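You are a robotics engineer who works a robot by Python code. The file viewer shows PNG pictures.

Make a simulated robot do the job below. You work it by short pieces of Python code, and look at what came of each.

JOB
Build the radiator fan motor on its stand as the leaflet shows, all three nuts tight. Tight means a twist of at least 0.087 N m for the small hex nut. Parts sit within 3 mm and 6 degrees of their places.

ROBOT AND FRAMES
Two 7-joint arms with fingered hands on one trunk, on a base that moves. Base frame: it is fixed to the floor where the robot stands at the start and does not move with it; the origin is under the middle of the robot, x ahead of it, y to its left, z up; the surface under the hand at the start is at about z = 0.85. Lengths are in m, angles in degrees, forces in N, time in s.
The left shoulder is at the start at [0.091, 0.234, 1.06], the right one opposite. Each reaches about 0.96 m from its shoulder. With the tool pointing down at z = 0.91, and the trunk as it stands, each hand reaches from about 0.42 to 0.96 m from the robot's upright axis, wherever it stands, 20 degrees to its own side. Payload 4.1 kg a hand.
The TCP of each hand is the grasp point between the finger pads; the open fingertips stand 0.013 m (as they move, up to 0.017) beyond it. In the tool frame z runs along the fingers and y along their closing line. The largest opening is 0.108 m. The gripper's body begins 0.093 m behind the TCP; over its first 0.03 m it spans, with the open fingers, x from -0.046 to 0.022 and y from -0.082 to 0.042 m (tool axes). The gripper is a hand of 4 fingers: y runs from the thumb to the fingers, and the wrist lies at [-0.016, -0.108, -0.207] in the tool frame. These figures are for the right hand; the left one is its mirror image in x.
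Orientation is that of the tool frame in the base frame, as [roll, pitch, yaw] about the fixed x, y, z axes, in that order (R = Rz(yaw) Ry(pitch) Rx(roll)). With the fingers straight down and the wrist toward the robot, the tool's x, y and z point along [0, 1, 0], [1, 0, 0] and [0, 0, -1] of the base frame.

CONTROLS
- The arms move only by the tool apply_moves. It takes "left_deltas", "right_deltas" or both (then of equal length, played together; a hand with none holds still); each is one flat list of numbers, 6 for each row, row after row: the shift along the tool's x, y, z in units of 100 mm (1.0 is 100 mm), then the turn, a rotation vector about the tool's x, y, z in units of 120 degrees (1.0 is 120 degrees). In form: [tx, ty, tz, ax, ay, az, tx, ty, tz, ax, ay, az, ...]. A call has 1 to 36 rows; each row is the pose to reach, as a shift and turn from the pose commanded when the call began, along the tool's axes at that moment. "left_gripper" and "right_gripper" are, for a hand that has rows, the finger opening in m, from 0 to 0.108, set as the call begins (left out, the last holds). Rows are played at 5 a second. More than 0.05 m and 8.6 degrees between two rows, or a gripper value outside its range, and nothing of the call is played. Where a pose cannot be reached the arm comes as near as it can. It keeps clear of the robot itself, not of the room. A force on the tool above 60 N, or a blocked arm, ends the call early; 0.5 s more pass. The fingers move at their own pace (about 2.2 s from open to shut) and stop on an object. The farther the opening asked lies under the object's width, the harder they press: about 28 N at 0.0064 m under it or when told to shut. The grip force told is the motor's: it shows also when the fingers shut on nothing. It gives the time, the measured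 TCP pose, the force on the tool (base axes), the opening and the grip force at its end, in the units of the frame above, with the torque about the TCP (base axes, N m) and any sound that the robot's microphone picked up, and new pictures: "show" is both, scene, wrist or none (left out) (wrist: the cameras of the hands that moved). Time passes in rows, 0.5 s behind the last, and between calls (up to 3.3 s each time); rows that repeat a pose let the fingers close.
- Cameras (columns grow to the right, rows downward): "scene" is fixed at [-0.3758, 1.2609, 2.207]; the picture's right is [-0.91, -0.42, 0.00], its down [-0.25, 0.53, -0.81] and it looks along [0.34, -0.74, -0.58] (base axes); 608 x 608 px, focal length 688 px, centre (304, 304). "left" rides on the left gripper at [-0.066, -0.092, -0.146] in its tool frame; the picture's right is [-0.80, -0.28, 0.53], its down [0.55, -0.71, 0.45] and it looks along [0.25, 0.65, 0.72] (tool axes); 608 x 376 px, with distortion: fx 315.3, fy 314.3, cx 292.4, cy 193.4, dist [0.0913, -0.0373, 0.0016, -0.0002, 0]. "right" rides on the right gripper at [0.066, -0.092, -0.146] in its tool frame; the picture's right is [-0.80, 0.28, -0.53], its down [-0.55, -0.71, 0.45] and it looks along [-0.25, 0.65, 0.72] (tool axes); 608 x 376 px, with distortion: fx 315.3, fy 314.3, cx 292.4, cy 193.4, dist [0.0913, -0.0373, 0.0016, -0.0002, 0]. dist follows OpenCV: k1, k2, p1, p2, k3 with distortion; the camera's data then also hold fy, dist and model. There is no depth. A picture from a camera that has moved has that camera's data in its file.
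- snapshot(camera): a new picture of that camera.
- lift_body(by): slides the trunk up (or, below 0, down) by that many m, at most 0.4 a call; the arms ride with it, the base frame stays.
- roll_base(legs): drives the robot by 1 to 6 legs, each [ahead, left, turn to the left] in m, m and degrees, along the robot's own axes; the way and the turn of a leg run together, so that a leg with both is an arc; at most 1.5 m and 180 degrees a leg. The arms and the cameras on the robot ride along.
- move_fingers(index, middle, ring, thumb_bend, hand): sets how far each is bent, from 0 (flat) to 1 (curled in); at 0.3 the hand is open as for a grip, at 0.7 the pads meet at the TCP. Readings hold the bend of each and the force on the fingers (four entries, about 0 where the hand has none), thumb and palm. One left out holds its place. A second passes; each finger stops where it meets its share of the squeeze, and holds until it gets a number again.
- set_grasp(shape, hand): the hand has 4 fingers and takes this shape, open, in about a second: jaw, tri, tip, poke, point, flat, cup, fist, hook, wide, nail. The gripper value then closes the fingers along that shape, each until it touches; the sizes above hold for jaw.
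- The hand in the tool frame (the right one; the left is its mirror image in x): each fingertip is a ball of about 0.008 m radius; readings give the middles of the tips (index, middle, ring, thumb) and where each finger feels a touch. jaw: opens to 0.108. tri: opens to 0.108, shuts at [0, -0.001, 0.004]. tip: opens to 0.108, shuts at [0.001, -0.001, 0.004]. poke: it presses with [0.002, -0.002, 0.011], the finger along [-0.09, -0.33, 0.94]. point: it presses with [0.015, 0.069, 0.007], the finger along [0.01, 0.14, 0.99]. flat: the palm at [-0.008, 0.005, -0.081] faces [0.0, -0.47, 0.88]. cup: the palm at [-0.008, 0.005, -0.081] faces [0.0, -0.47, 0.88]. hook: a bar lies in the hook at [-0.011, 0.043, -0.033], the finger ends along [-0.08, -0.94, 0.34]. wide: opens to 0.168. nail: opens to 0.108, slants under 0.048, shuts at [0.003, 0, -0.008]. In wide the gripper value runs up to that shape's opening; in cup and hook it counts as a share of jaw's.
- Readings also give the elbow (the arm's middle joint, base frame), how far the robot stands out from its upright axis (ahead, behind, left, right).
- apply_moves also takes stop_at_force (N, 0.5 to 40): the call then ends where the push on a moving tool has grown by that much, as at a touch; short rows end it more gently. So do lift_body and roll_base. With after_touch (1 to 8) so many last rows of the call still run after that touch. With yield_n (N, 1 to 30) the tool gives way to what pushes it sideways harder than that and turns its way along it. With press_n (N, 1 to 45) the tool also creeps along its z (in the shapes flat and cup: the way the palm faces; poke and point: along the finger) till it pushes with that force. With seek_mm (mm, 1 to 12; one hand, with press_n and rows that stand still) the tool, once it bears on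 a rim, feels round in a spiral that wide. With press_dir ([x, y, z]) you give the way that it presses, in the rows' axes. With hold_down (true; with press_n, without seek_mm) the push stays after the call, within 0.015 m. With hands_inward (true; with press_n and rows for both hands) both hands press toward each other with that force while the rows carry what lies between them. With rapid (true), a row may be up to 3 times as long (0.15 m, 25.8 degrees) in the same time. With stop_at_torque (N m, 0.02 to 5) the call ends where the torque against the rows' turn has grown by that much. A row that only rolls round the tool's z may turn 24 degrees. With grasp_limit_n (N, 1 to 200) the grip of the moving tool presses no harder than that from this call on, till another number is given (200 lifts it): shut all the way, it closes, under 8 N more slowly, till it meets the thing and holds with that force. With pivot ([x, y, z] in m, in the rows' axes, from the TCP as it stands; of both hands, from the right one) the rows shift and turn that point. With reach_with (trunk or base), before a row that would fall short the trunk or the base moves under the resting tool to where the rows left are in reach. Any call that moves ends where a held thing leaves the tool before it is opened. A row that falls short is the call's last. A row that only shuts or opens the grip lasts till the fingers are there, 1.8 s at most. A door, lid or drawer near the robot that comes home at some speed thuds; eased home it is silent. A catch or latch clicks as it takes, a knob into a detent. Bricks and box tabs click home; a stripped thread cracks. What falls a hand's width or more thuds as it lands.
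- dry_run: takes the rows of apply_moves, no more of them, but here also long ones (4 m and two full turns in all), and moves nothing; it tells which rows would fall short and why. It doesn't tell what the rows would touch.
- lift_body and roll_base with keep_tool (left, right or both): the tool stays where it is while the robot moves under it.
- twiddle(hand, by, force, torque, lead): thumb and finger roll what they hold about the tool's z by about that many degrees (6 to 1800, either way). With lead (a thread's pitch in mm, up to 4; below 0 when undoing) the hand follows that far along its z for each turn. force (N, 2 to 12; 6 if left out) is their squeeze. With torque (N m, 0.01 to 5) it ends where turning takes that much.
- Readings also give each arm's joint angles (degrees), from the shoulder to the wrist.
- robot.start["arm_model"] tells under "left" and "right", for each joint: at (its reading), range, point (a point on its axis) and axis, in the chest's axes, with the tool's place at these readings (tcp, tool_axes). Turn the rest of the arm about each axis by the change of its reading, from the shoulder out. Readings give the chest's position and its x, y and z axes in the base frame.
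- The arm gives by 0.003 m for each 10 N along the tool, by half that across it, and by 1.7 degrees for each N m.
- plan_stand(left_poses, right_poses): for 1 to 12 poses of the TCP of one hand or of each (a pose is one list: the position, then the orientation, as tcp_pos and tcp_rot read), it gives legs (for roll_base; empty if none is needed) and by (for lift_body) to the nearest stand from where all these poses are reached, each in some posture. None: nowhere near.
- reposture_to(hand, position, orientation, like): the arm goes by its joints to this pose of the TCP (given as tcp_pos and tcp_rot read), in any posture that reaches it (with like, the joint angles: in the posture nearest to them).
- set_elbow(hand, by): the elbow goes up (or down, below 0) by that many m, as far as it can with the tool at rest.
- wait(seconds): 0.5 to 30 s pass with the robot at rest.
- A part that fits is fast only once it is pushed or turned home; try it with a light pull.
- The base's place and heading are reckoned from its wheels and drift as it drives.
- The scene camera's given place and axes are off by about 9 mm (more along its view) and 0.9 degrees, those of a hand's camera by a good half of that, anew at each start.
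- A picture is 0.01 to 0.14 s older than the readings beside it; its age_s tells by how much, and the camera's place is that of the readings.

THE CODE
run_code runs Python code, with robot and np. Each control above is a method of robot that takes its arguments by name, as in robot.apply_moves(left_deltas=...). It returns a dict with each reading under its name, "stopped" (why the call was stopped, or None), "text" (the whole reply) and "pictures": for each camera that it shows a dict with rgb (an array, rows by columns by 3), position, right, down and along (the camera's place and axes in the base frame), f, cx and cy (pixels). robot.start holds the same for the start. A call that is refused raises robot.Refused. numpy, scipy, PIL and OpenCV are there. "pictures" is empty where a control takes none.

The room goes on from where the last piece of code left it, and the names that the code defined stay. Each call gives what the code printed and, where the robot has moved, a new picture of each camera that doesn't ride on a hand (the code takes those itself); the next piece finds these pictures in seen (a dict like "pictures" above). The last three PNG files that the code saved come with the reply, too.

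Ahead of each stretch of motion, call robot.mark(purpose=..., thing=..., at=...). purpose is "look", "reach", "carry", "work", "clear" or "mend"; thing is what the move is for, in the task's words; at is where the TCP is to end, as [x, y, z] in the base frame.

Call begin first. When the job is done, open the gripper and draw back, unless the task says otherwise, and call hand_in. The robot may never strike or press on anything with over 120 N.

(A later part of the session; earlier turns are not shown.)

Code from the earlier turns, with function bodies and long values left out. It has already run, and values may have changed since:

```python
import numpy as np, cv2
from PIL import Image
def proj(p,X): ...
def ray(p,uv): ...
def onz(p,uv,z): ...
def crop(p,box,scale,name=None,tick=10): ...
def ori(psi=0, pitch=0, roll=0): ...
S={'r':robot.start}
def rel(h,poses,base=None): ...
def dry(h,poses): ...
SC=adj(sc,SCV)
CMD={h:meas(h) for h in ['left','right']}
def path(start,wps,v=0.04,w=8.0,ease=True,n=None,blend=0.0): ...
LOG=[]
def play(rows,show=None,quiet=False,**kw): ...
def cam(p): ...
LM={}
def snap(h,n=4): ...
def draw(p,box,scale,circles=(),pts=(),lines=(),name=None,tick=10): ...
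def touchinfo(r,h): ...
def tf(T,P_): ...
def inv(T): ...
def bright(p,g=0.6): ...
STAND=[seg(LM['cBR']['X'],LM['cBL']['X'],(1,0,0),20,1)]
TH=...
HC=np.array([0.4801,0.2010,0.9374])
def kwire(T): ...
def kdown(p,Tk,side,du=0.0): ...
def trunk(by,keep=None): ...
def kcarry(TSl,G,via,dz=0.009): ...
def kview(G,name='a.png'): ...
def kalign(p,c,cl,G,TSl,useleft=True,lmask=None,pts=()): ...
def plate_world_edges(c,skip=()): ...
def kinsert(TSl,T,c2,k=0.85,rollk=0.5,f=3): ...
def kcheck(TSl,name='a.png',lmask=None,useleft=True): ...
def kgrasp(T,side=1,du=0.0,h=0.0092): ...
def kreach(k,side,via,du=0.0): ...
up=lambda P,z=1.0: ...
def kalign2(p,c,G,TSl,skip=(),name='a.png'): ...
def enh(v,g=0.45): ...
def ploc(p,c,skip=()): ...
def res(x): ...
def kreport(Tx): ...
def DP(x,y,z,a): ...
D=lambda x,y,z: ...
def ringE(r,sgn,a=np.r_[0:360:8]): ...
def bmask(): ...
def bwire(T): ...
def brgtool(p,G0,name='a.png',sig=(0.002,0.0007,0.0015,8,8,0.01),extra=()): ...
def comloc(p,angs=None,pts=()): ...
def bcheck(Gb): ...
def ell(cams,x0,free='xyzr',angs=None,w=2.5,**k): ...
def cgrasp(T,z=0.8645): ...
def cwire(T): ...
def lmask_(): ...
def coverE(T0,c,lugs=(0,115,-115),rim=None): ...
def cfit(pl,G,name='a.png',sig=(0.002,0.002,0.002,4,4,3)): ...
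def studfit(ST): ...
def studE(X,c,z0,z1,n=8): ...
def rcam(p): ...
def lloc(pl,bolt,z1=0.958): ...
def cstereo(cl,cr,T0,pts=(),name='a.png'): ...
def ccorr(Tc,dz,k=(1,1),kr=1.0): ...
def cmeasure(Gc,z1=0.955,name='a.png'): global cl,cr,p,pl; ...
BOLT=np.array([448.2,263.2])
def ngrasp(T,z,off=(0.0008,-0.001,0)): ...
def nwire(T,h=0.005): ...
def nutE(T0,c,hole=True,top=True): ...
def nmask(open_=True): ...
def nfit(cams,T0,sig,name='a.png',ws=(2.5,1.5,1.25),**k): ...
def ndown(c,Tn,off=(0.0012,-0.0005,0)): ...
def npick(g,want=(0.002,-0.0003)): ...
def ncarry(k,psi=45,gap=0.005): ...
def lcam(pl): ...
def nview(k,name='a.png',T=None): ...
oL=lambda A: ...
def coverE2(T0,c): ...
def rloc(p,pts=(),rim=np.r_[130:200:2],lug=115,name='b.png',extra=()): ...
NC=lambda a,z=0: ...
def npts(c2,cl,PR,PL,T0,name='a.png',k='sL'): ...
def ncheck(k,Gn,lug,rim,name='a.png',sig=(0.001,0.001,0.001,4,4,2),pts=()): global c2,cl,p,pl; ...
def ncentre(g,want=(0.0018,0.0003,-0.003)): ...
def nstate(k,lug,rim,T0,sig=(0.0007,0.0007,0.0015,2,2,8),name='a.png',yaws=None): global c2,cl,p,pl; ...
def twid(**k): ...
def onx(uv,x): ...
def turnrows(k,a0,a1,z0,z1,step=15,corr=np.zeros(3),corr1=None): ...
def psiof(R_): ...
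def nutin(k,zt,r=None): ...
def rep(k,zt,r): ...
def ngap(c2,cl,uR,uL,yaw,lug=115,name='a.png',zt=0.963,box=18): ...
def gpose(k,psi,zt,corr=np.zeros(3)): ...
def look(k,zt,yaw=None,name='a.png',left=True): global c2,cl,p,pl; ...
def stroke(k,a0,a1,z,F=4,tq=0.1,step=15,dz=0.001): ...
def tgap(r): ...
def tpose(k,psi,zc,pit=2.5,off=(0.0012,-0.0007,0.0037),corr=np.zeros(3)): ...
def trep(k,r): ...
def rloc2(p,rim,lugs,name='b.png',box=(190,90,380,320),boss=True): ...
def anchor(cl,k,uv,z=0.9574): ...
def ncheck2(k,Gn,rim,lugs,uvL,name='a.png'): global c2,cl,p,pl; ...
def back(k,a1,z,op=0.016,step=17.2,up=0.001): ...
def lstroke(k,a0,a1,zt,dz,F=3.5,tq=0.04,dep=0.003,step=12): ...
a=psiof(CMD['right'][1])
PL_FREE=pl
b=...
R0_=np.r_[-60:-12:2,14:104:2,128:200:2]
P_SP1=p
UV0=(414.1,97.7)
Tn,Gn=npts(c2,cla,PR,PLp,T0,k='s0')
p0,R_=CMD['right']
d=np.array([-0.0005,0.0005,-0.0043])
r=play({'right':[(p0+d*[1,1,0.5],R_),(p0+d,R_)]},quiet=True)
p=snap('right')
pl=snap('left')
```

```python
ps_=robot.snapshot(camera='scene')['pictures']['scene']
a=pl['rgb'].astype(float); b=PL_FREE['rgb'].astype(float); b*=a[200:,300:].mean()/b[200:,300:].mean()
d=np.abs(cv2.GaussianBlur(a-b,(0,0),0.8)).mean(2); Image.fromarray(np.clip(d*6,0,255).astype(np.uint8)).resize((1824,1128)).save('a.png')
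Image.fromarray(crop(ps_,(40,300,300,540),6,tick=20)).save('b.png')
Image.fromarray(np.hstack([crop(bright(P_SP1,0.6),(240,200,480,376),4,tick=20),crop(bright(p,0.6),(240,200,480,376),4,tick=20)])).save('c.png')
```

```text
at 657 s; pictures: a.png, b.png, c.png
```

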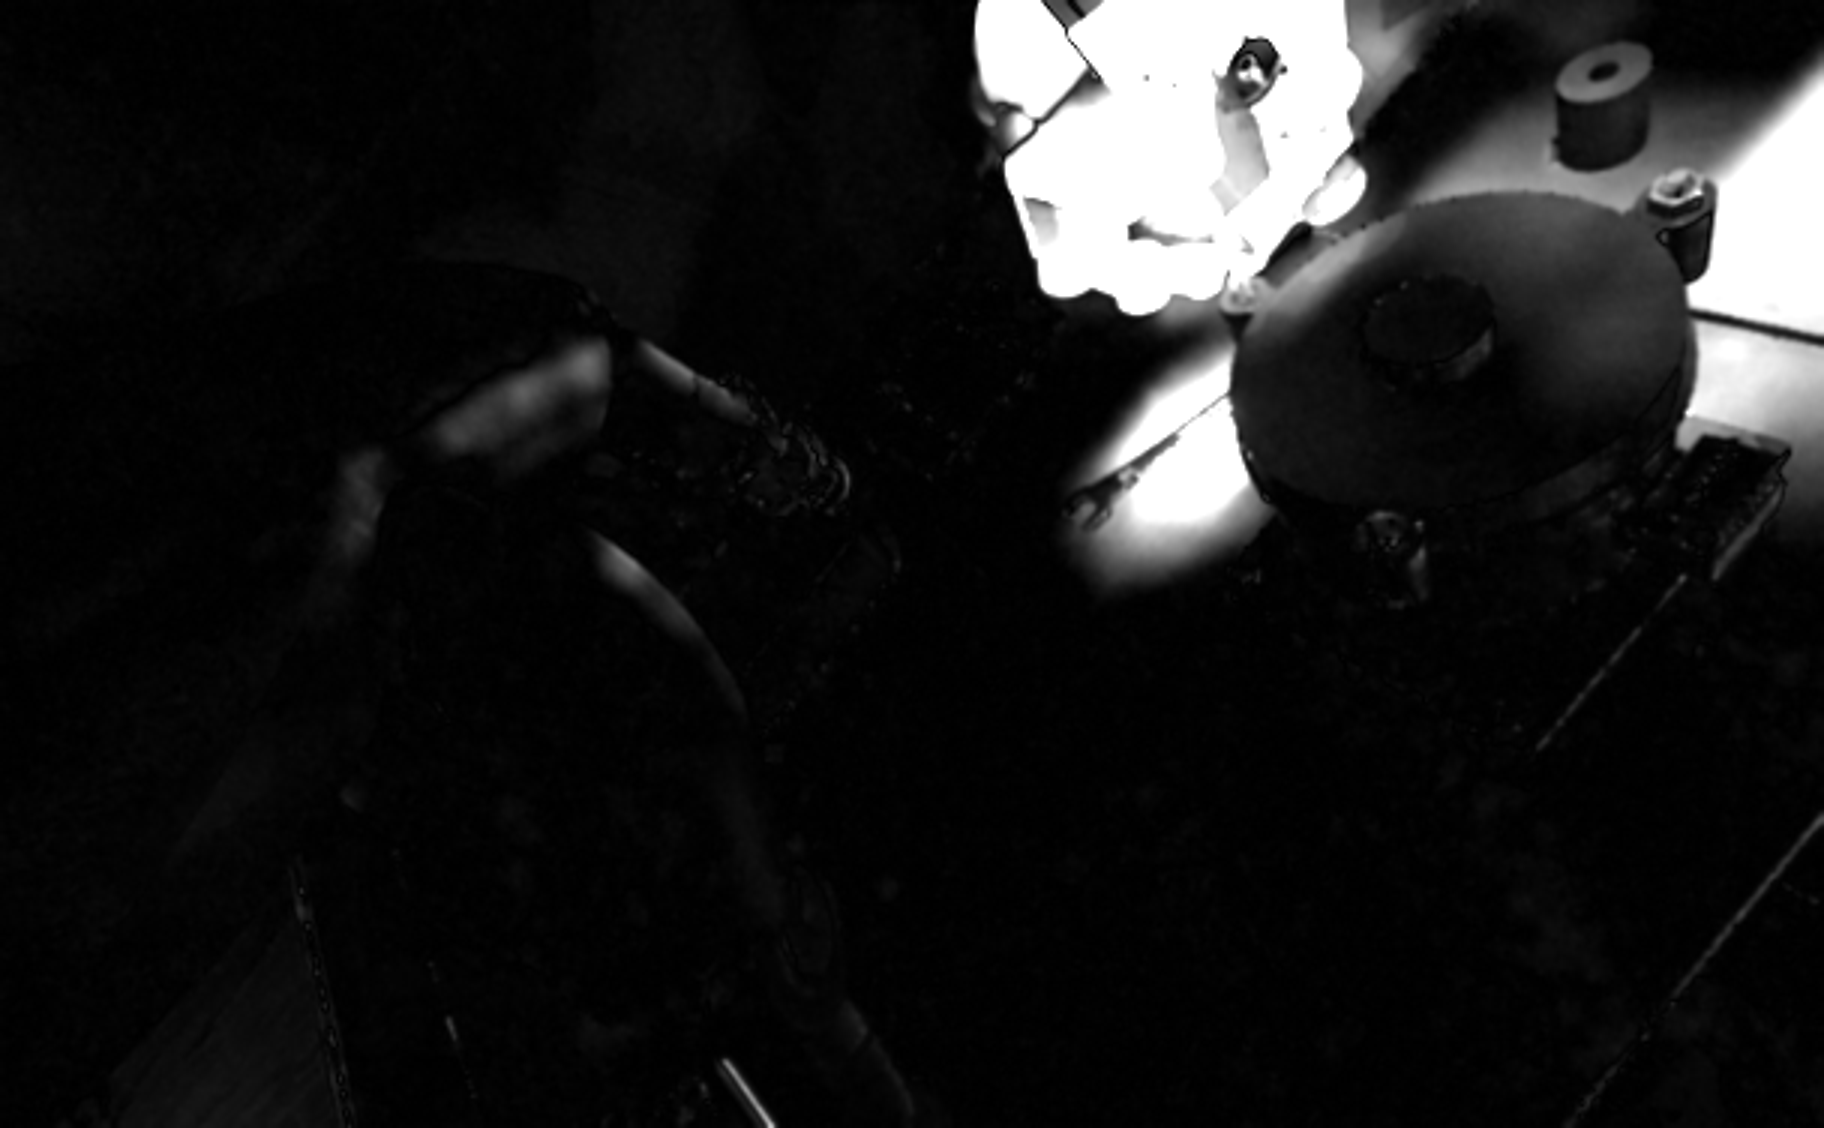

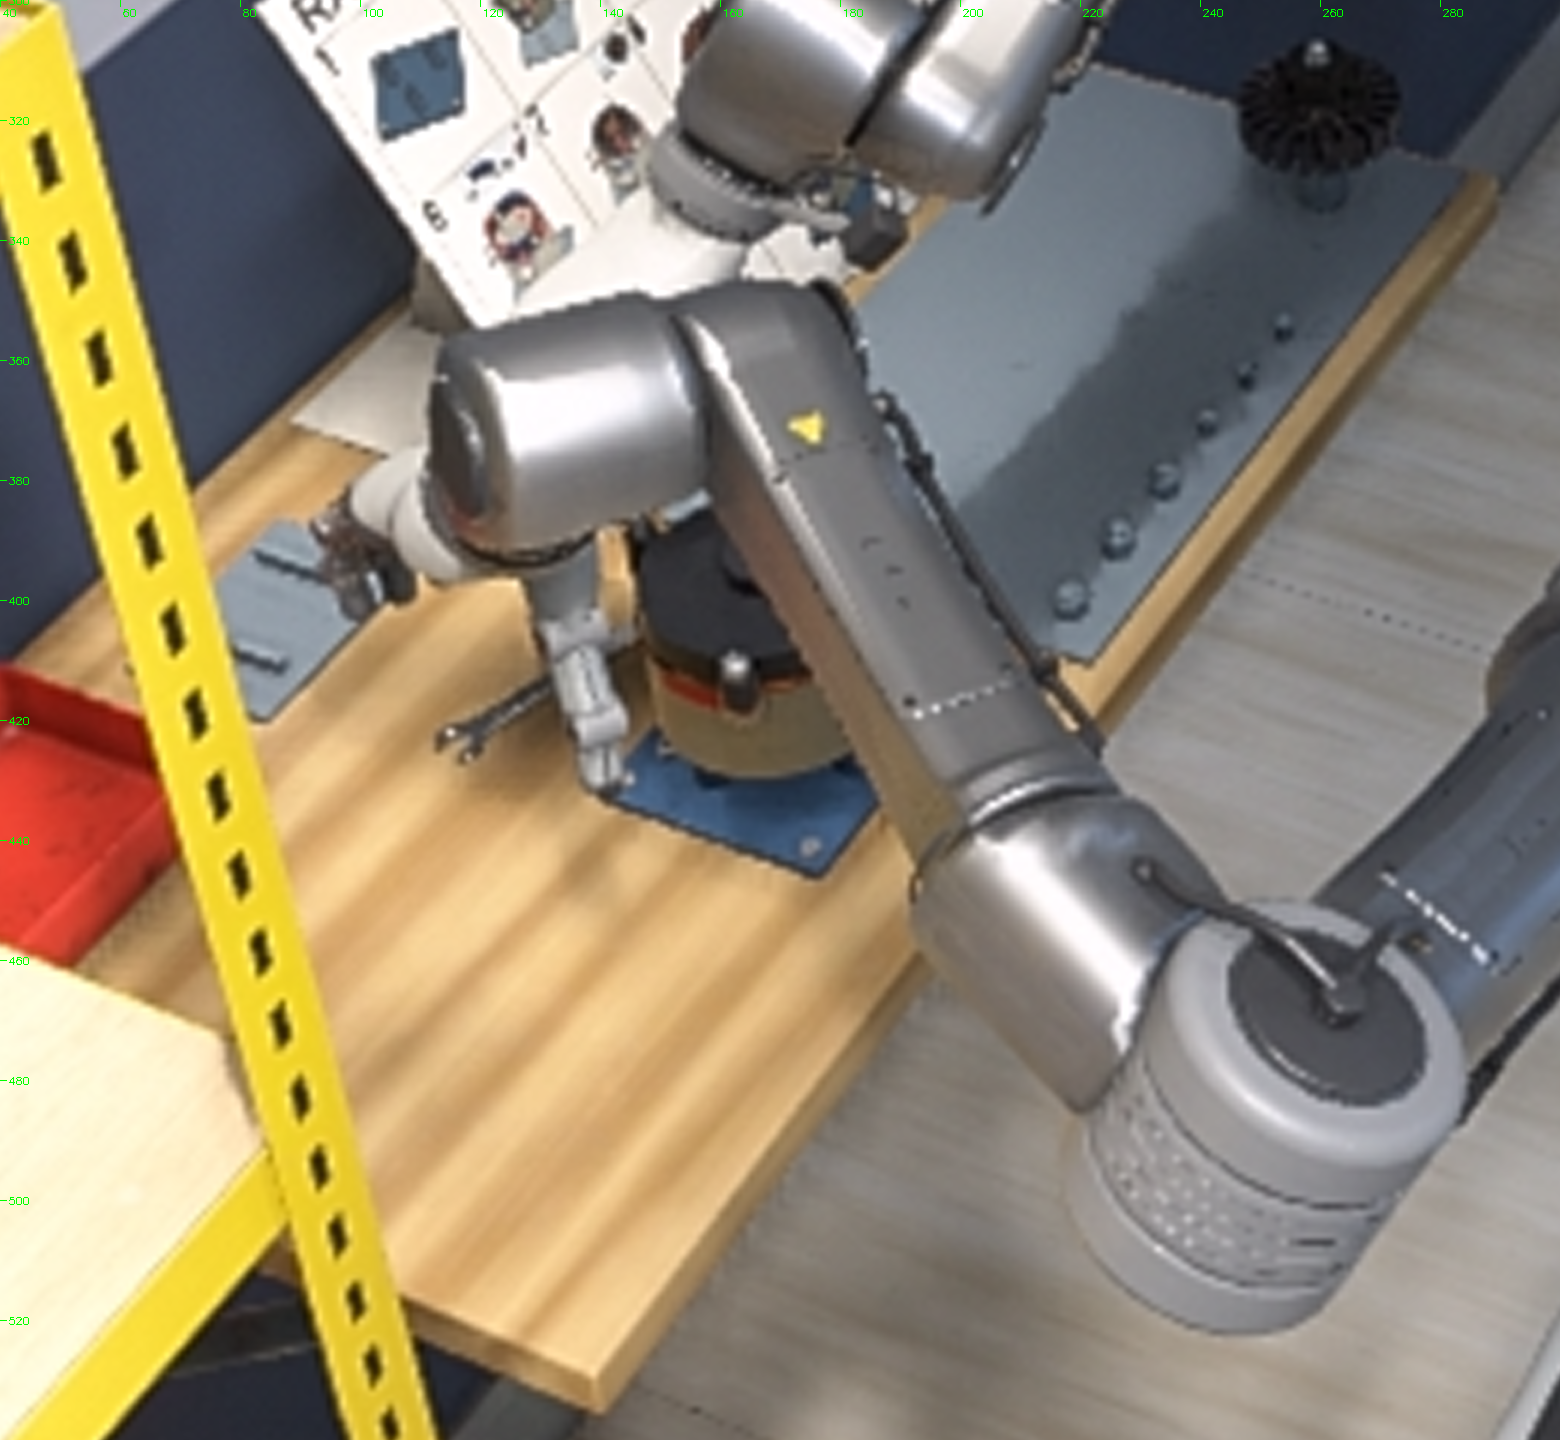

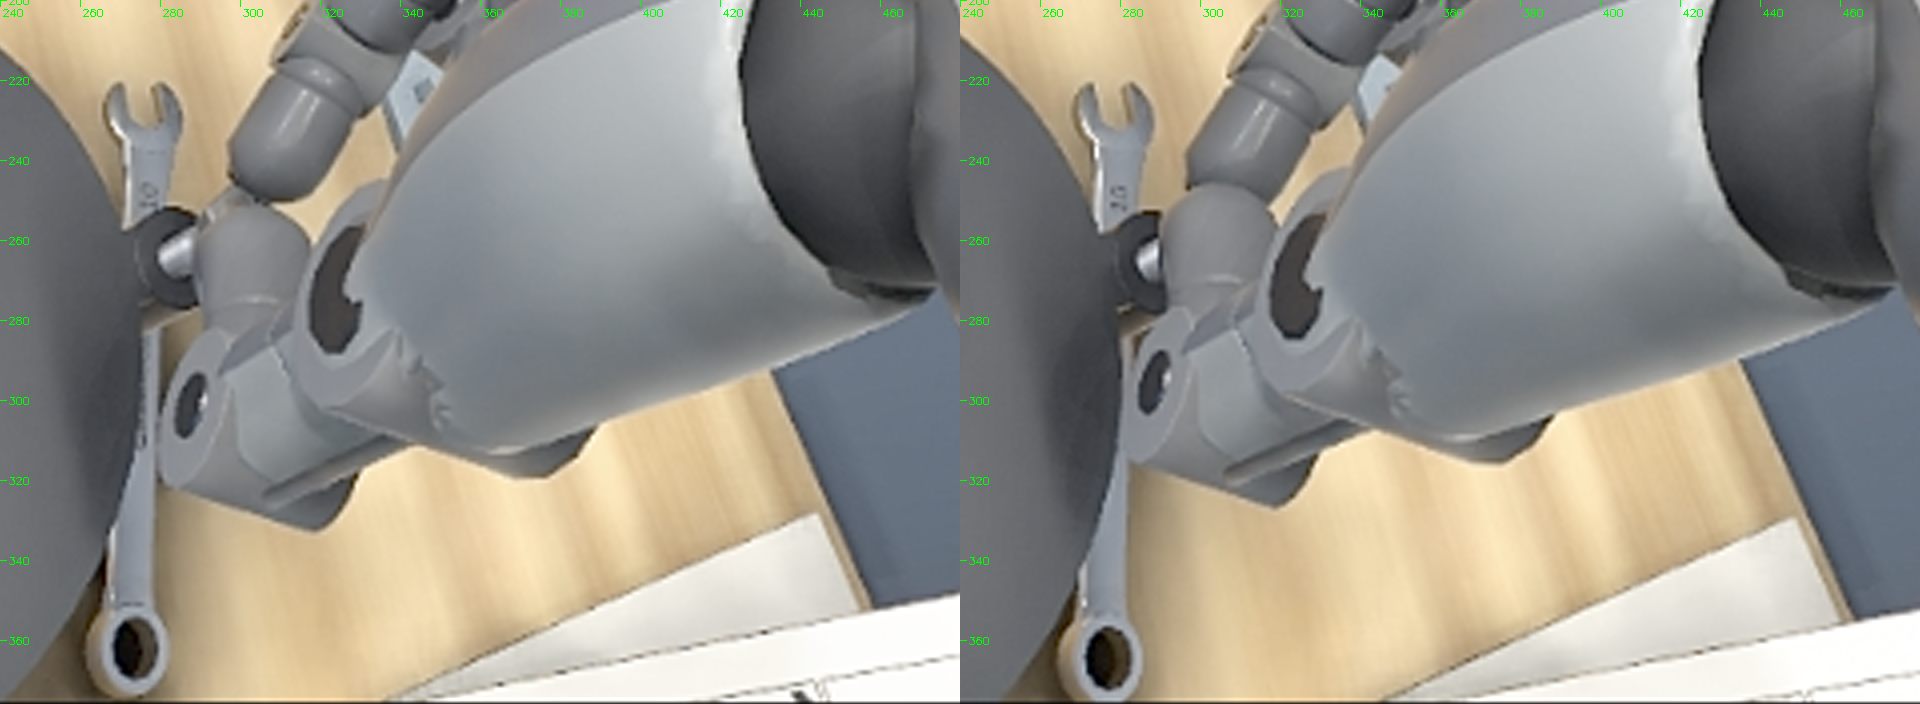

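```python
Image.fromarray(crop(bright(ps_,0.6),(125,400,185,455),24,tick=5)).save('b.png')
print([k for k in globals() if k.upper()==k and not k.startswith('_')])
print(list(LM.keys())); print({k:v['X'].round(4) for k,v in LM.items()})
for uv in ((150.5,425),(175,441),(144,429)): print(uv,onz(ps_,np.array([uv],float),0.858)[0].round(4))
```

```text
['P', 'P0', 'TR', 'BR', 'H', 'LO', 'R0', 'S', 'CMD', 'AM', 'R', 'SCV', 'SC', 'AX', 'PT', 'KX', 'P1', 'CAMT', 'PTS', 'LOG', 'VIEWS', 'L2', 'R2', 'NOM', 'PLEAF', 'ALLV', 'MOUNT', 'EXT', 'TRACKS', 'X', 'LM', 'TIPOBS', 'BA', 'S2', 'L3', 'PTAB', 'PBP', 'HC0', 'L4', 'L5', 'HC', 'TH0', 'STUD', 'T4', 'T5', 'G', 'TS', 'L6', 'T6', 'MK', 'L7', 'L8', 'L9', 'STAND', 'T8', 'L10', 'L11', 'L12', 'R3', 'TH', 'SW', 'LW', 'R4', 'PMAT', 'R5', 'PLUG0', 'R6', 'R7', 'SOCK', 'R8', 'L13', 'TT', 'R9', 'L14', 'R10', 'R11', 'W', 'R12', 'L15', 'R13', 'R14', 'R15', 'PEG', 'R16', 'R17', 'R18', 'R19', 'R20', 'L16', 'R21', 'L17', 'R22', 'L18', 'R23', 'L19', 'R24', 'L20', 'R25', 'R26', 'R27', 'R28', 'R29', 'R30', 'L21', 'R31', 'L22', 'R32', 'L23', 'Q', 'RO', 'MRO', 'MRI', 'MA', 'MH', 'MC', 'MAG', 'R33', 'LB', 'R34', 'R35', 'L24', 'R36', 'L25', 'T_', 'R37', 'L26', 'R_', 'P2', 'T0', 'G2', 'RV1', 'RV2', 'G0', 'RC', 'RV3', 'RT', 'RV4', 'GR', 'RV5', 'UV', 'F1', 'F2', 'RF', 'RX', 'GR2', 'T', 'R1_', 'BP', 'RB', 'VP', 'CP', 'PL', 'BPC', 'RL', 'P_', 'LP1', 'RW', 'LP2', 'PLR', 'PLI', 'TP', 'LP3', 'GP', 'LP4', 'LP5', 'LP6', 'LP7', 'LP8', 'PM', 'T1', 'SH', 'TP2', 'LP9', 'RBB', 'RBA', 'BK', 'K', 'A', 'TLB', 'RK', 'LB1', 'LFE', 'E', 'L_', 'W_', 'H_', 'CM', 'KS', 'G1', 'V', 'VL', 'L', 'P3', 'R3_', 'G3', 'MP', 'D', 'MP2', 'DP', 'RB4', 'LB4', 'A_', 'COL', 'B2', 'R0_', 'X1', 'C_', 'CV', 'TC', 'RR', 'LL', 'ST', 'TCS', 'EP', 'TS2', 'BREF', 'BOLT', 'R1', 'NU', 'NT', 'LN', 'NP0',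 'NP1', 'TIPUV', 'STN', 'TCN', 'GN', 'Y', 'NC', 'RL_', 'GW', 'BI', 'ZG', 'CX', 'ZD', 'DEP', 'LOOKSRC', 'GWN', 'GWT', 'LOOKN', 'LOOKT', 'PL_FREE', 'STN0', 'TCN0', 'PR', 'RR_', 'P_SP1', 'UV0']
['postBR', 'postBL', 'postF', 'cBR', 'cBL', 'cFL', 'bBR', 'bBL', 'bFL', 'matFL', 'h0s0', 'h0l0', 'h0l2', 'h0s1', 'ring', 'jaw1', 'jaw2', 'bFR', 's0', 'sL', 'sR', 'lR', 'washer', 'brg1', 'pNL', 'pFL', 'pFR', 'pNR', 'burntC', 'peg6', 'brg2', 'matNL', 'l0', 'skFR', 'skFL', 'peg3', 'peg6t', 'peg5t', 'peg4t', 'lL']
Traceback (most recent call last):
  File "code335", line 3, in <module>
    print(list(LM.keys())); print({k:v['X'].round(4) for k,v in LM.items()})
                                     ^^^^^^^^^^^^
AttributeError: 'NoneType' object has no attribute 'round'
at 657 s; pictures: b.png
```

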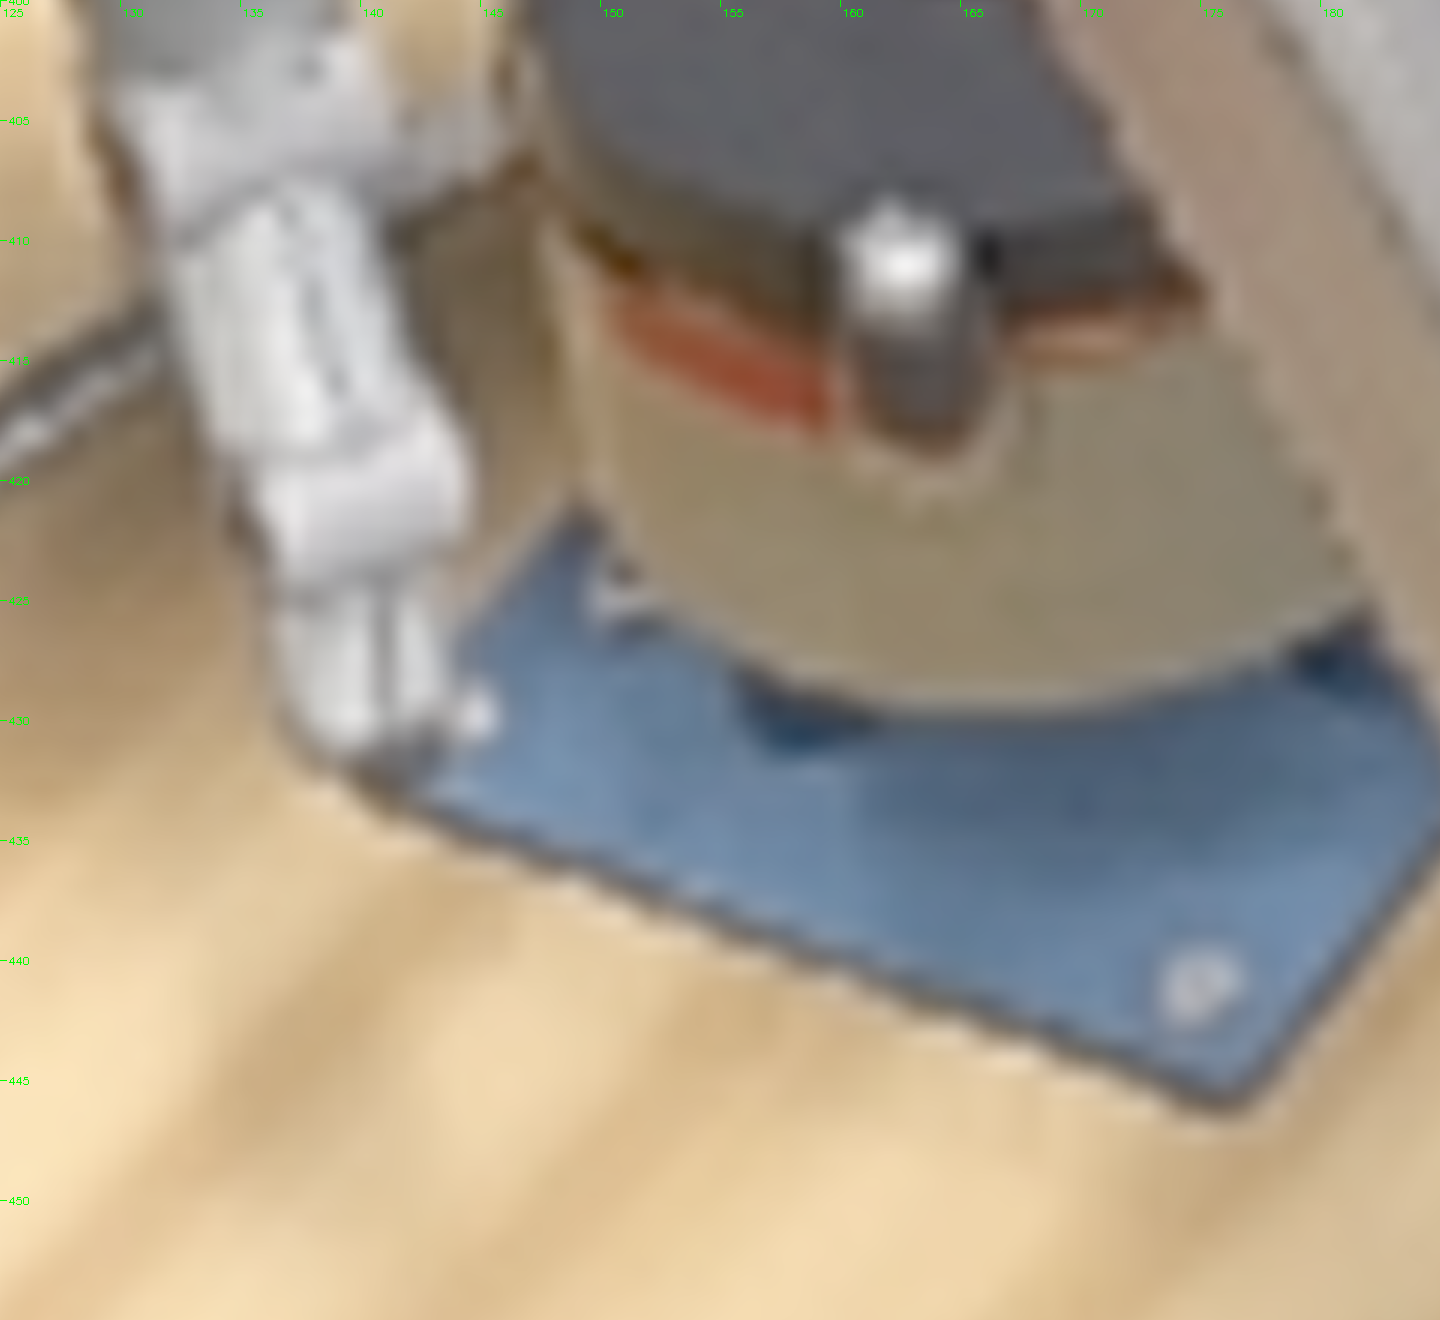

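```python
print({k:v['X'].round(4).tolist() for k,v in LM.items() if v.get('X') is not None})
print(STAND); print(HC); print(TH); print(BOLT)
for uv in ((151,424),(175,441),(144.5,429.7),(158,430)): print(uv,onz(ps_,np.array([uv],float),0.86)[0].round(4))
print(type(SC), SC.keys() if isinstance(SC,dict) else '')
try:
    for uv in ((151,424),(175,441),(144.5,429.7),(158,430)): print('SC',uv,onz(SC,np.array([uv],float),0.86)[0].round(4))
except Exception as e: print(e)
```

```text
{'postBR': [0.4946, 0.168, 0.8843], 'postBL': [0.4957, 0.2332, 0.8841], 'postF': [0.4438, 0.2009, 0.8844], 'cBR': [0.5372, 0.1382, 0.8567], 'cBL': [0.5377, 0.2614, 0.8564], 'cFL': [0.4222, 0.2623, 0.8556], 'bBR': [0.5288, 0.1473, 0.8609], 'bBL': [0.5295, 0.2531, 0.8606], 'bFL': [0.4311, 0.2539, 0.8608], 'matFL': [0.6139, 0.0988, 0.8505], 'h0s0': [0.5936, 0.322, 0.9439], 'h0l0': [0.592, 0.3216, 0.9177], 'h0l2': [0.5301, 0.4022, 0.9198], 'h0s1': [0.6219, 0.4001, 0.9649], 'ring': [0.5749, 0.143, 0.8568], 'jaw1': [0.6076, 0.2676, 0.8523], 'jaw2': [0.6196, 0.2671, 0.853], 'bFR': [0.4308, 0.1479, 0.8607], 's0': [0.541, 0.2009, 0.9655], 'sL': [0.4532, 0.2555, 0.9666], 'sR': [0.4544, 0.1452, 0.966], 'lR': [0.4545, 0.1447, 0.9374], 'washer': [0.4991, -0.0972, 0.8602], 'pNL': [0.4256, -0.173, 0.8769], 'pFL': [0.4489, -0.1734, 0.8771], 'pFR': [0.4492, -0.1885, 0.8766], 'pNR': [0.4252, -0.1886, 0.8769], 'burntC': [0.4378, -0.2499, 0.9463], 'peg6': [0.4033, -0.1395, 0.8649], 'brg2': [0.404, 0.0307, 0.8719], 'matNL': [0.3805, 0.0988, 0.856], 'l0': [0.5416, 0.2012, 0.937], 'skFR': [0.4049, 0.1887, 0.9196], 'skFL': [0.4058, 0.2144, 0.9212], 'peg3': [0.4034, -0.0149, 0.8685], 'peg6t': [0.4028, -0.1388, 0.8659], 'peg5t': [0.4027, -0.0977, 0.8644], 'peg4t': [0.4032, -0.0573, 0.8651], 'lL': [0.4533, 0.2556, 0.9374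]}
[{'P': array([[0.53762151, 0.15065733, 0.85613028],
       [0.53763895, 0.1558412 , 0.85612348],
       [0.53765639, 0.16102507, 0.85611669],
       [0.53767382, 0.16620894, 0.8561099 ],
       [0.53769126, 0.17139281, 0.8561031 ],
       [0.5377087 , 0.17657667, 0.85609631],
       [0.53772614, 0.18176054, 0.85608952],
       [0.53774357, 0.18694441, 0.85608272],
       [0.53776101, 0.19212828, 0.85607593],
       [0.53777845, 0.19731215, 0.85606913],
       [0.53779589, 0.20249601, 0.85606234],
       [0.53781332, 0.20767988, 0.85605555],
       [0.53783076, 0.21286375, 0.85604875],
       [0.5378482 , 0.21804762, 0.85604196],
       [0.53786564, 0.22323149, 0.85603516],
       [0.53788307, 0.22841535, 0.85602837],
       [0.53790051, 0.23359922, 0.85602158],
       [0.53791795, 0.23878309, 0.85601478],
       [0.53793539, 0.24396696, 0.85600799],
       [0.53795282, 0.24915083, 0.8560012 ]]), 'T': array([[ 4.14141670e-06,  1.23116867e-03, -1.61352617e-06],
       [ 4.14141670e-06,  1.23116867e-03, -1.61352617e-06],
       [ 4.14141670e-06,  1.23116867e-03, -1.61352617e-06],
       [ 4.14141670e-06,  1.23116867e-03, -1.61352617e-06],
       [ 4.14141670e-06,  1.23116867e-03, -1.61352617e-06],
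       [ 4.14141670e-06,  1.23116867e-03, -1.61352617e-06],
       [ 4.14141670e-06,  1.23116867e-03, -1.61352617e-06],
       [ 4.14141670e-06,  1.23116867e-03, -1.61352617e-06],
       [ 4.14141670e-06,  1.23116867e-03, -1.61352617e-06],
       [ 4.14141670e-06,  1.23116867e-03, -1.61352617e-06],
       [ 4.14141670e-06,  1.23116867e-03, -1.61352617e-06],
       [ 4.14141670e-06,  1.23116867e-03, -1.61352617e-06],
       [ 4.14141670e-06,  1.23116867e-03, -1.61352617e-06],
       [ 4.14141670e-06,  1.23116867e-03, -1.61352617e-06],
       [ 4.14141670e-06,  1.23116867e-03, -1.61352617e-06],
       [ 4.14141670e-06,  1.23116867e-03, -1.61352617e-06],
       [ 4.14141670e-06,  1.23116867e-03, -1.61352617e-06],
       [ 4.14141670e-06,  1.23116867e-03, -1.61352617e-06],
       [ 4.14141670e-06,  1.23116867e-03, -1.61352617e-06],
       [ 4.14141670e-06,  1.23116867e-03, -1.61352617e-06]]), 'O': array([[0.0001, 0.    , 0.    ],
       [0.0001, 0.    , 0.    ],
       [0.0001, 0.    , 0.    ],
       [0.0001, 0.    , 0.    ],
       [0.0001, 0.    , 0.    ],
       [0.0001, 0.    , 0.    ],
       [0.0001, 0.    , 0.    ],
       [0.0001, 0.    , 0.    ],
       [0.0001, 0.    , 0.    ],
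       [0.0001, 0.    , 0.    ],
       [0.0001, 0.    , 0.    ],
       [0.0001, 0.    , 0.    ],
       [0.0001, 0.    , 0.    ],
       [0.0001, 0.    , 0.    ],
       [0.0001, 0.    , 0.    ],
       [0.0001, 0.    , 0.    ],
       [0.0001, 0.    , 0.    ],
       [0.0001, 0.    , 0.    ],
       [0.0001, 0.    , 0.    ],
       [0.0001, 0.    , 0.    ]]), 'pol': 1, 'chan': None}]
[0.4801 0.201  0.9374]
(array([0.47965787, 0.20121067, 0.93620519]), array([[ 0.99991541, -0.00120292, -0.01295053],
       [ 0.00108538,  0.99995819, -0.00907941],
       [ 0.01296091,  0.00906458,  0.99987492]]))
[448.2 263.2]
(151, 424) [0.5593 0.2397 0.86  ]
(175, 441) [0.466 0.264 0.86 ]
(144.5, 429.7) [0.5627 0.2645 0.86  ]
(158, 430) [0.5294 0.2501 0.86  ]
<class 'dict'> dict_keys(['position', 'right', 'down', 'along', 'f', 'cx', 'cy', 'age_s', 'rgb'])
SC (151, 424) [0.5234 0.223  0.86  ]
SC (175, 441) [0.4313 0.2478 0.86  ]
SC (144.5, 429.7) [0.5271 0.2477 0.86  ]
SC (158, 430) [0.4939 0.2335 0.86  ]
at 657 s; pictures: none, as the robot has not moved
```

```python
cl=lcam(PL_FREE)
for n,uv,z in (('tray near corner foot',(297,188),0.851),('tray foot',(254,245),0.851),('tray rim corner',(283,172),0.885),('edge',(268,135),0.851),('edge',(333,62),0.851),('leaflet corner',(420,83),0.851),('leaflet back',(333,63),0.851),('rails',(312,159),0.853),('rails',(357,106),0.853),('spanner jaw',(362,170),0.853)):
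    print(n,onz(cl,np.array([uv],float),z)[0].round(3))
NX=np.array([0.5255,0.2286,0.8585])
for psi in (-80,-70,-59,-45,-35):
  for ro in (-35,-42):
    Rg=ori(psi,0,ro); Pg=NX-Rg@np.array([-0.002,0,0])
    ps=path(CMD['left'],[(np.array([0.56,0.30,0.99]),Rg),(Pg-Rg@[0,0,0.06],Rg),(Pg,Rg)],0.04,8)
    print(psi,ro,len(ps),dry('left',ps)[:150].replace('\n',' '),'wrist',(Pg+Rg@[0.016,-0.108,-0.207]).round(3))
```

```text
lshift [-0.09  0.27] [0.96, 0.98, 0.92]
tray near corner foot [0.688 0.333 0.851]
tray foot [0.683 0.442 0.851]
tray rim corner [0.699 0.328 0.885]
edge [0.832 0.287 0.851]
edge [0.817 0.111 0.851]
leaflet corner [0.631 0.112 0.851]
leaflet back [0.815 0.113 0.851]
rails [0.7   0.283 0.853]
rails [0.697 0.175 0.853]
spanner jaw [0.612 0.26  0.853]
-80 -35 14 every row is in reach left fingertips at the last pose, as now bent (base frame): [[0.533, 0.159, 0.864], [0.55, 0.162, 0.854], [0.567, 0.165, 0.847], wrist [0.638 0.358 1.018]
-80 -42 14 every row is in reach left fingertips at the last pose, as now bent (base frame): [[0.534, 0.159, 0.864], [0.549, 0.161, 0.853], [0.565, 0.164, 0.844] wrist [0.656 0.361 1.   ]
-70 -35 13 every row is in reach left fingertips at the last pose, as now bent (base frame): [[0.545, 0.162, 0.864], [0.561, 0.167, 0.854], [0.577, 0.173, 0.847] wrist [0.614 0.376 1.018]
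-70 -42 13 every row is in reach left fingertips at the last pose, as now bent (base frame): [[0.546, 0.162, 0.864], [0.561, 0.166, 0.853], [0.576, 0.172, 0.844] wrist [0.631 0.382 1.   ]
-59 -35 12 every row is in reach left fingertips at the last pose, as now bent (base frame): [[0.558, 0.167, 0.864], [0.573, 0.175, 0.854], [0.587, 0.184, 0.847] wrist [0.584 0.39  1.018]
-59 -42 12 every row is in reach left fingertips at the last pose, as now bent (base frame): [[0.558, 0.167, 0.864], [0.572, 0.174, 0.853], [0.586, 0.183, 0.844] wrist [0.6   0.399 1.   ]
-45 -35 11 every row is in reach left fingertips at the last pose, as now bent (base frame): [[0.572, 0.176, 0.864], [0.585, 0.188, 0.854], [0.597, 0.2, 0.847],  wrist [0.544 0.399 1.018]
-45 -42 11 every row is in reach left fingertips at the last pose, as now bent (base frame): [[0.573, 0.177, 0.864], [0.584, 0.187, 0.853], [0.596, 0.199, 0.844] wrist [0.557 0.412 1.   ]
-35 -35 10 every row is in reach left fingertips at the last pose, as now bent (base frame): [[0.581, 0.185, 0.864], [0.591, 0.199, 0.854], [0.601, 0.213, 0.847] wrist [0.514 0.4   1.018]
-35 -42 11 every row is in reach left fingertips at the last pose, as now bent (base frame): [[0.581, 0.186, 0.864], [0.591, 0.198, 0.853], [0.6, 0.211, 0.844],  wrist [0.524 0.415 1.   ]
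at 657 s; pictures: scene
```

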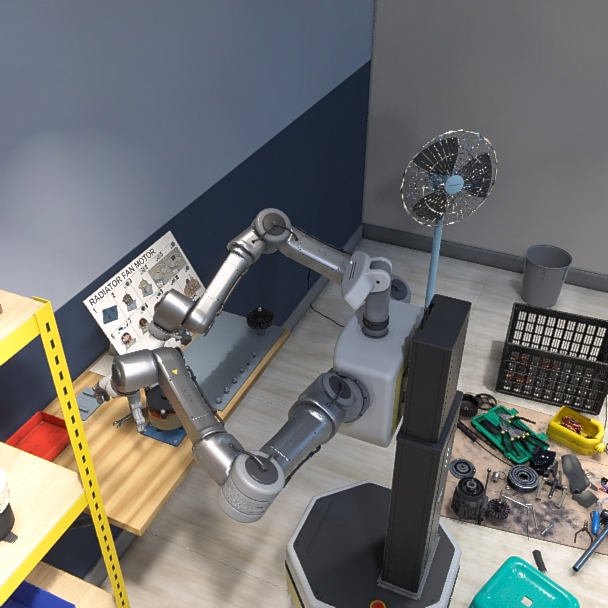

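```python
cl=bright(lcam(pl),0.5); c2=cam(p); Tt=c2['T']; L=[]
for x in (0.011,-0.001,-0.019):
    for z in (0,-0.02,-0.04,-0.06): L.append(tf(Tt,np.array([[x,0.06,z],[x,-0.05,z]]))) if x==0.011 else None
for y in (0,0.02,0.04,-0.02,-0.04): L.append(tf(Tt,np.array([[0.011,y,0],[0.011,y,-0.08]])))
Image.fromarray(np.hstack([crop(cl,(320,0,465,115),6,tick=10),draw(cl,(320,0,465,115),6,lines=L,tick=10)])).save('a.png')
Ti=inv(Tt)
def onxL(uv,x):
    d=Ti[1]@ray(cl,np.array([uv],float))[0]; o=tf(Ti,cl['position'])[0]; t=(x-o[0])/d[0]; return ((o+t*d)*1000).round(1)
print('idx DIP',onxL((381,98.5),0.011),'idx PIP',onxL((355.5,93),0.011),'thumb IP',onxL((444,65),0.0105),'mid DIP',onxL((397,55.5),-0.001),'mid PIP',onxL((369,80),-0.001))
```

```text
lshift [-0.09  0.27] [0.96, 0.98, 0.86]
idx DIP [ 11.   25.6 -13.6] idx PIP [ 11.   42.5 -33.6] thumb IP [ 10.5 -29.2 -15.5] mid DIP [ -1.    0.6 -38.6] mid PIP [ -1.   28.9 -29.5]
at 657 s; pictures: a.png
```

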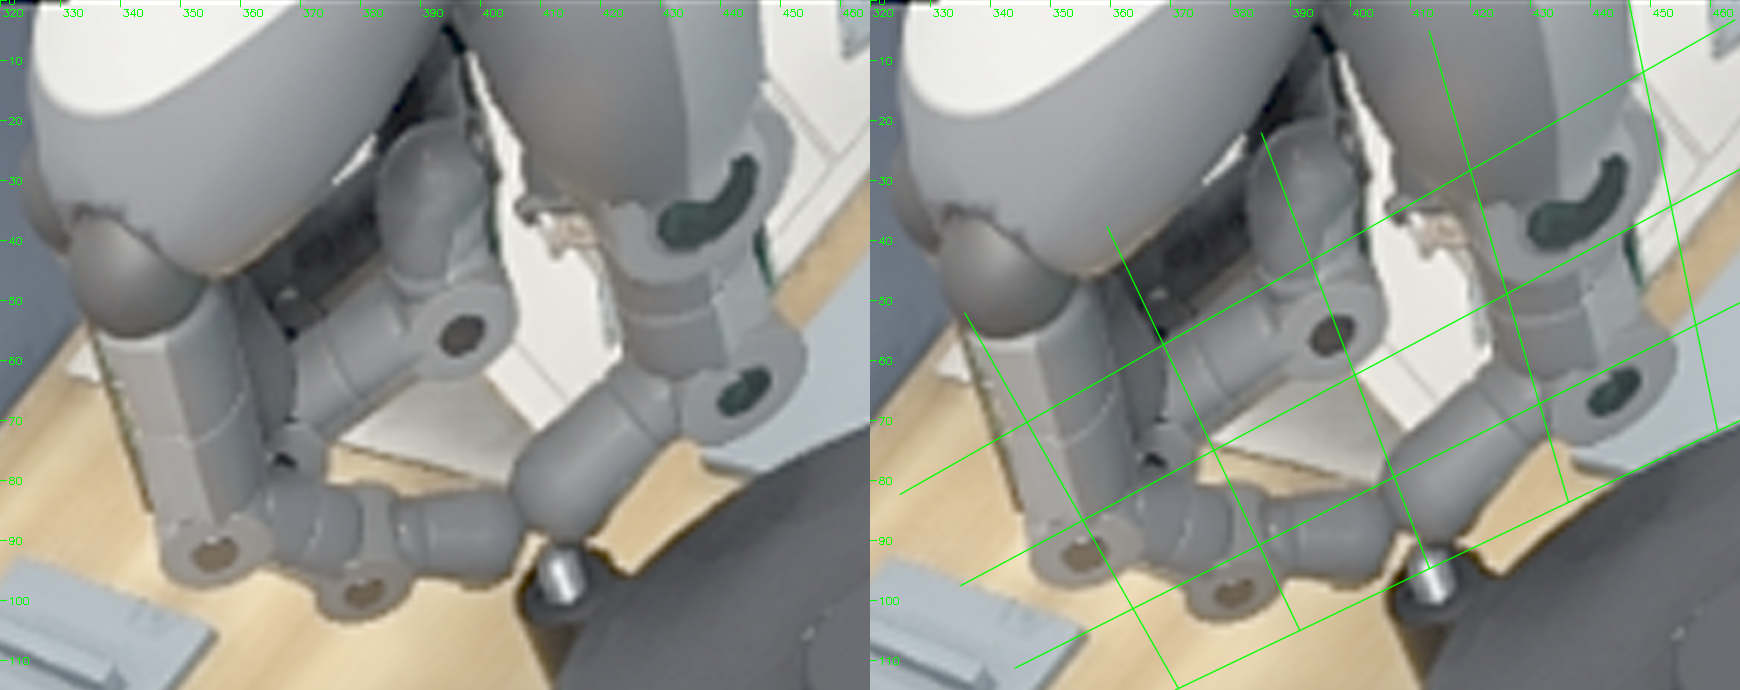

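```python
for psi in (90,100,110,121):
  for ro in (27,32):
    Rg=ori(psi,0,ro); Pg=NX-Rg@np.array([0.002,0,0]); p0,R_=CMD['right']
    ps=path(CMD['right'],[(p0+[0.005,0,0.02],R_),(np.array([0.58,0.25,0.985]),Rg),(Pg-Rg@[0,0,0.06],Rg),(Pg,Rg)],0.04,8)
    print(psi,ro,len(ps),dry('right',ps)[:260].replace('\n',' ').split('right fingertips')[0],'wrist',(Pg+Rg@[-0.016,-0.108,-0.207]).round(3),'z',Rg[:,2].round(2))
```

```text
90 27 11 right hand would fall short: row 6, 7, 8, 9 (row 6: the arm is stretched; short by 0.01 m and 7.0 degrees; another posture of the arm reaches the last pose; with reach_with the robot looks for a place from which the rows are in reach)  wrist [0.636 0.121 1.035] z [-0.45  0.   -0.89]
90 32 12 right hand would fall short: row 6, 7, 8, 9, 10, 11, 12 (row 6: the arm is stretched; short by 0.007 m and 5.0 degrees; no clear posture reaches the last pose from here; it does with the base 0.1 m ahead and 0.0 to the left; it does with the tool turned by [25 wrist [0.65  0.121 1.025] z [-0.53  0.   -0.85]
100 27 12 right hand would fall short: row 6, 7, 8, 9, 10, 11, 12 (row 6: the arm is stretched; short by 0.007 m and 6.0 degrees; no clear posture reaches the last pose from here; it does with the base 0.1 m ahead and 0.0 to the left; it does with the tool turned by [22 wrist [0.653 0.141 1.035] z [-0.45 -0.08 -0.89]
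100 32 13 right hand would fall short: row 6, 7, 8, 9, 10, 11, 12, 13 (row 6: the arm is stretched; short by 0.004 m and 4.0 degrees; no clear posture reaches the last pose from here; it does with the base 0.071 m ahead and 0.071 to the left; it does with the tool turne wrist [0.667 0.144 1.025] z [-0.52 -0.09 -0.85]
110 27 13 right hand would fall short: row 6, 7, 8, 9, 10, 11, 12, 13 (row 6: the arm is stretched; short by 0.005 m and 4.0 degrees; no clear posture reaches the last pose from here; it does with the base 0.071 m ahead and 0.071 to the left; it does with the tool turne wrist [0.666 0.165 1.035] z [-0.43 -0.16 -0.89]
110 32 14 right hand would fall short: row 6, 7, 8, 9, 10, 11, 12, 13, 14 (row 6: the arm is stretched; short by 0.003 m and 3.0 degrees; no clear posture reaches the last pose from here; it does with the base 0.2 m ahead and 0.0 to the left; with reach_with the robot l wrist [0.68  0.17  1.025] z [-0.5  -0.18 -0.85]
121 27 15 right hand would fall short: row 7, 8, 9, 10, 11, 12, 13, 14, 15 (row 7: the arm is stretched; short by 0.007 m and 8.0 degrees; no clear posture reaches the last pose from here; it does with the base 0.2 m ahead and 0.0 to the left; with reach_with the robot  wrist [0.675 0.193 1.035] z [-0.39 -0.23 -0.89]
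121 32 15 right hand would fall short: row 6, 7, 8, 9, 10, 11, 12, 13, 14, 15 (row 6: the arm is stretched; short by 0.003 m and 3.0 degrees; no clear posture reaches the last pose from here; it does with the base 0.2 m ahead and 0.0 to the left; with reach_with the rob wrist [0.688 0.2   1.025] z [-0.45 -0.27 -0.85]
at 657 s; pictures: scene
```

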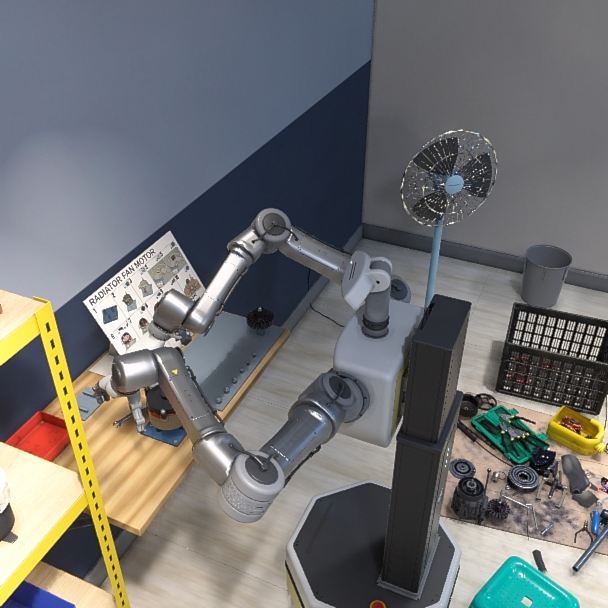

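```python
robot.mark(purpose='mend',thing='third nut',at=[0.526,0.229,0.859])
r=robot.set_grasp(shape='nail',hand='left'); S['r']=r; LOG.append(r)
RG=ori(-57,0,-30); GL=np.array([-0.002,0.0003,-0.0005]); PG=NX-RG@GL; print(RG[:,2].round(2))
pr,Rr_=CMD['right']; RPARK=(np.array([0.485,0.095,1.01]),ori(45,0))
wl=[(np.array([0.535,0.315,1.02]),ori(-45,0,-20)),(np.array([0.563,0.262,0.955]),RG),(PG-RG@[0,0,0.06],RG)]
psl=path(CMD['left'],wl,0.022,6,blend=0.8); n=len(psl)
psr=[(pr+[0,0,0.008],Rr_)]+path((pr+[0,0,0.008],Rr_),[(pr+[-0.003,-0.01,0.03],Rr_),RPARK],n=8,blend=0.5); psr+=[RPARK]*(n-len(psr))
t=robot.dry_run(left_deltas=rel('left',psl+[(PG-RG@[0,0,0.03],RG),(PG,RG)]),right_deltas=rel('right',psr+[RPARK]*2))['text']; print(n,t[:100]); assert t.startswith('every row')
r=play({'left':psl,'right':psr},left_gripper=0.021,right_gripper=0.02); touchinfo(r,'left')
pl=snap('left'); p=snap('right')
Image.fromarray(np.hstack([bright(pl,0.5)['rgb'],bright(p,0.6)['rgb']]).astype(np.uint8)).resize((1824,564),Image.BICUBIC).save('b.png')
cl=cam(bright(pl,0.5)); u=proj(cl,NX)[0].round().astype(int); Image.fromarray(draw(cl,(u[0]-50,u[1]-45,u[0]+50,u[1]+45),10,circles=[tuple(NX)+(0.007,)],tick=10)).save('a.png')
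```

```text
[-0.42 -0.27 -0.87]
13 every row is in reach
left fingertips at the last pose, as now bent (base frame): [[0.56, 0.179, 0.8
t=661.0 stopped=None
 left p=[0.5516, 0.2481, 0.9097] rpy=[-179.7, 30.0, 33.9] psi=-56.3 F=[0.3, 0.7, -0.8] T=[-0.01, 0.01, 0.0] open=0.0206 gf=0.1 elbow=[0.2589, 0.4672, 1.1583] q=[89.4, 79.2, -88.3, 88.0, 149.8, -67.2, -32.5]
 right p=[0.487, 0.0965, 1.009] rpy=[-179.7, -0.4, 135.0] psi=45.0 F=[0.6, 0.7, -0.3] T=[-0.03, 0.0, 0.0] open=0.0177 gf=0.2 elbow=[0.3369, -0.3099, 1.3272] q=[129.8, 34.4, -100.8, 113.9, 85.8, -39.5, 71.1]
  left joints allow a turn about the tool's z of: [60.0, -200.0]
  right joints allow a turn about the tool's z of: [80.0, -140.0]
  meas-cmd left [-0.1  2.1  0.7] [0.22 0.14 0.75]
  meas-cmd right [ 2.   1.5 -1. ] [0.07 0.49 0.  ]
 tips [[-0.0024, 0.0178, -0.0076], [0.01, -0.0038, -0.051], [0.0265, -0.0076, -0.0597], [0.0003, -0.0194, -0.0088]] ff [0.1, 0.0, 0.0, 0.0, 0.0, 0.0] bend [0.71, 0.93, 0.95, 0.29]
at 661 s; pictures: scene, b.png, a.png
```

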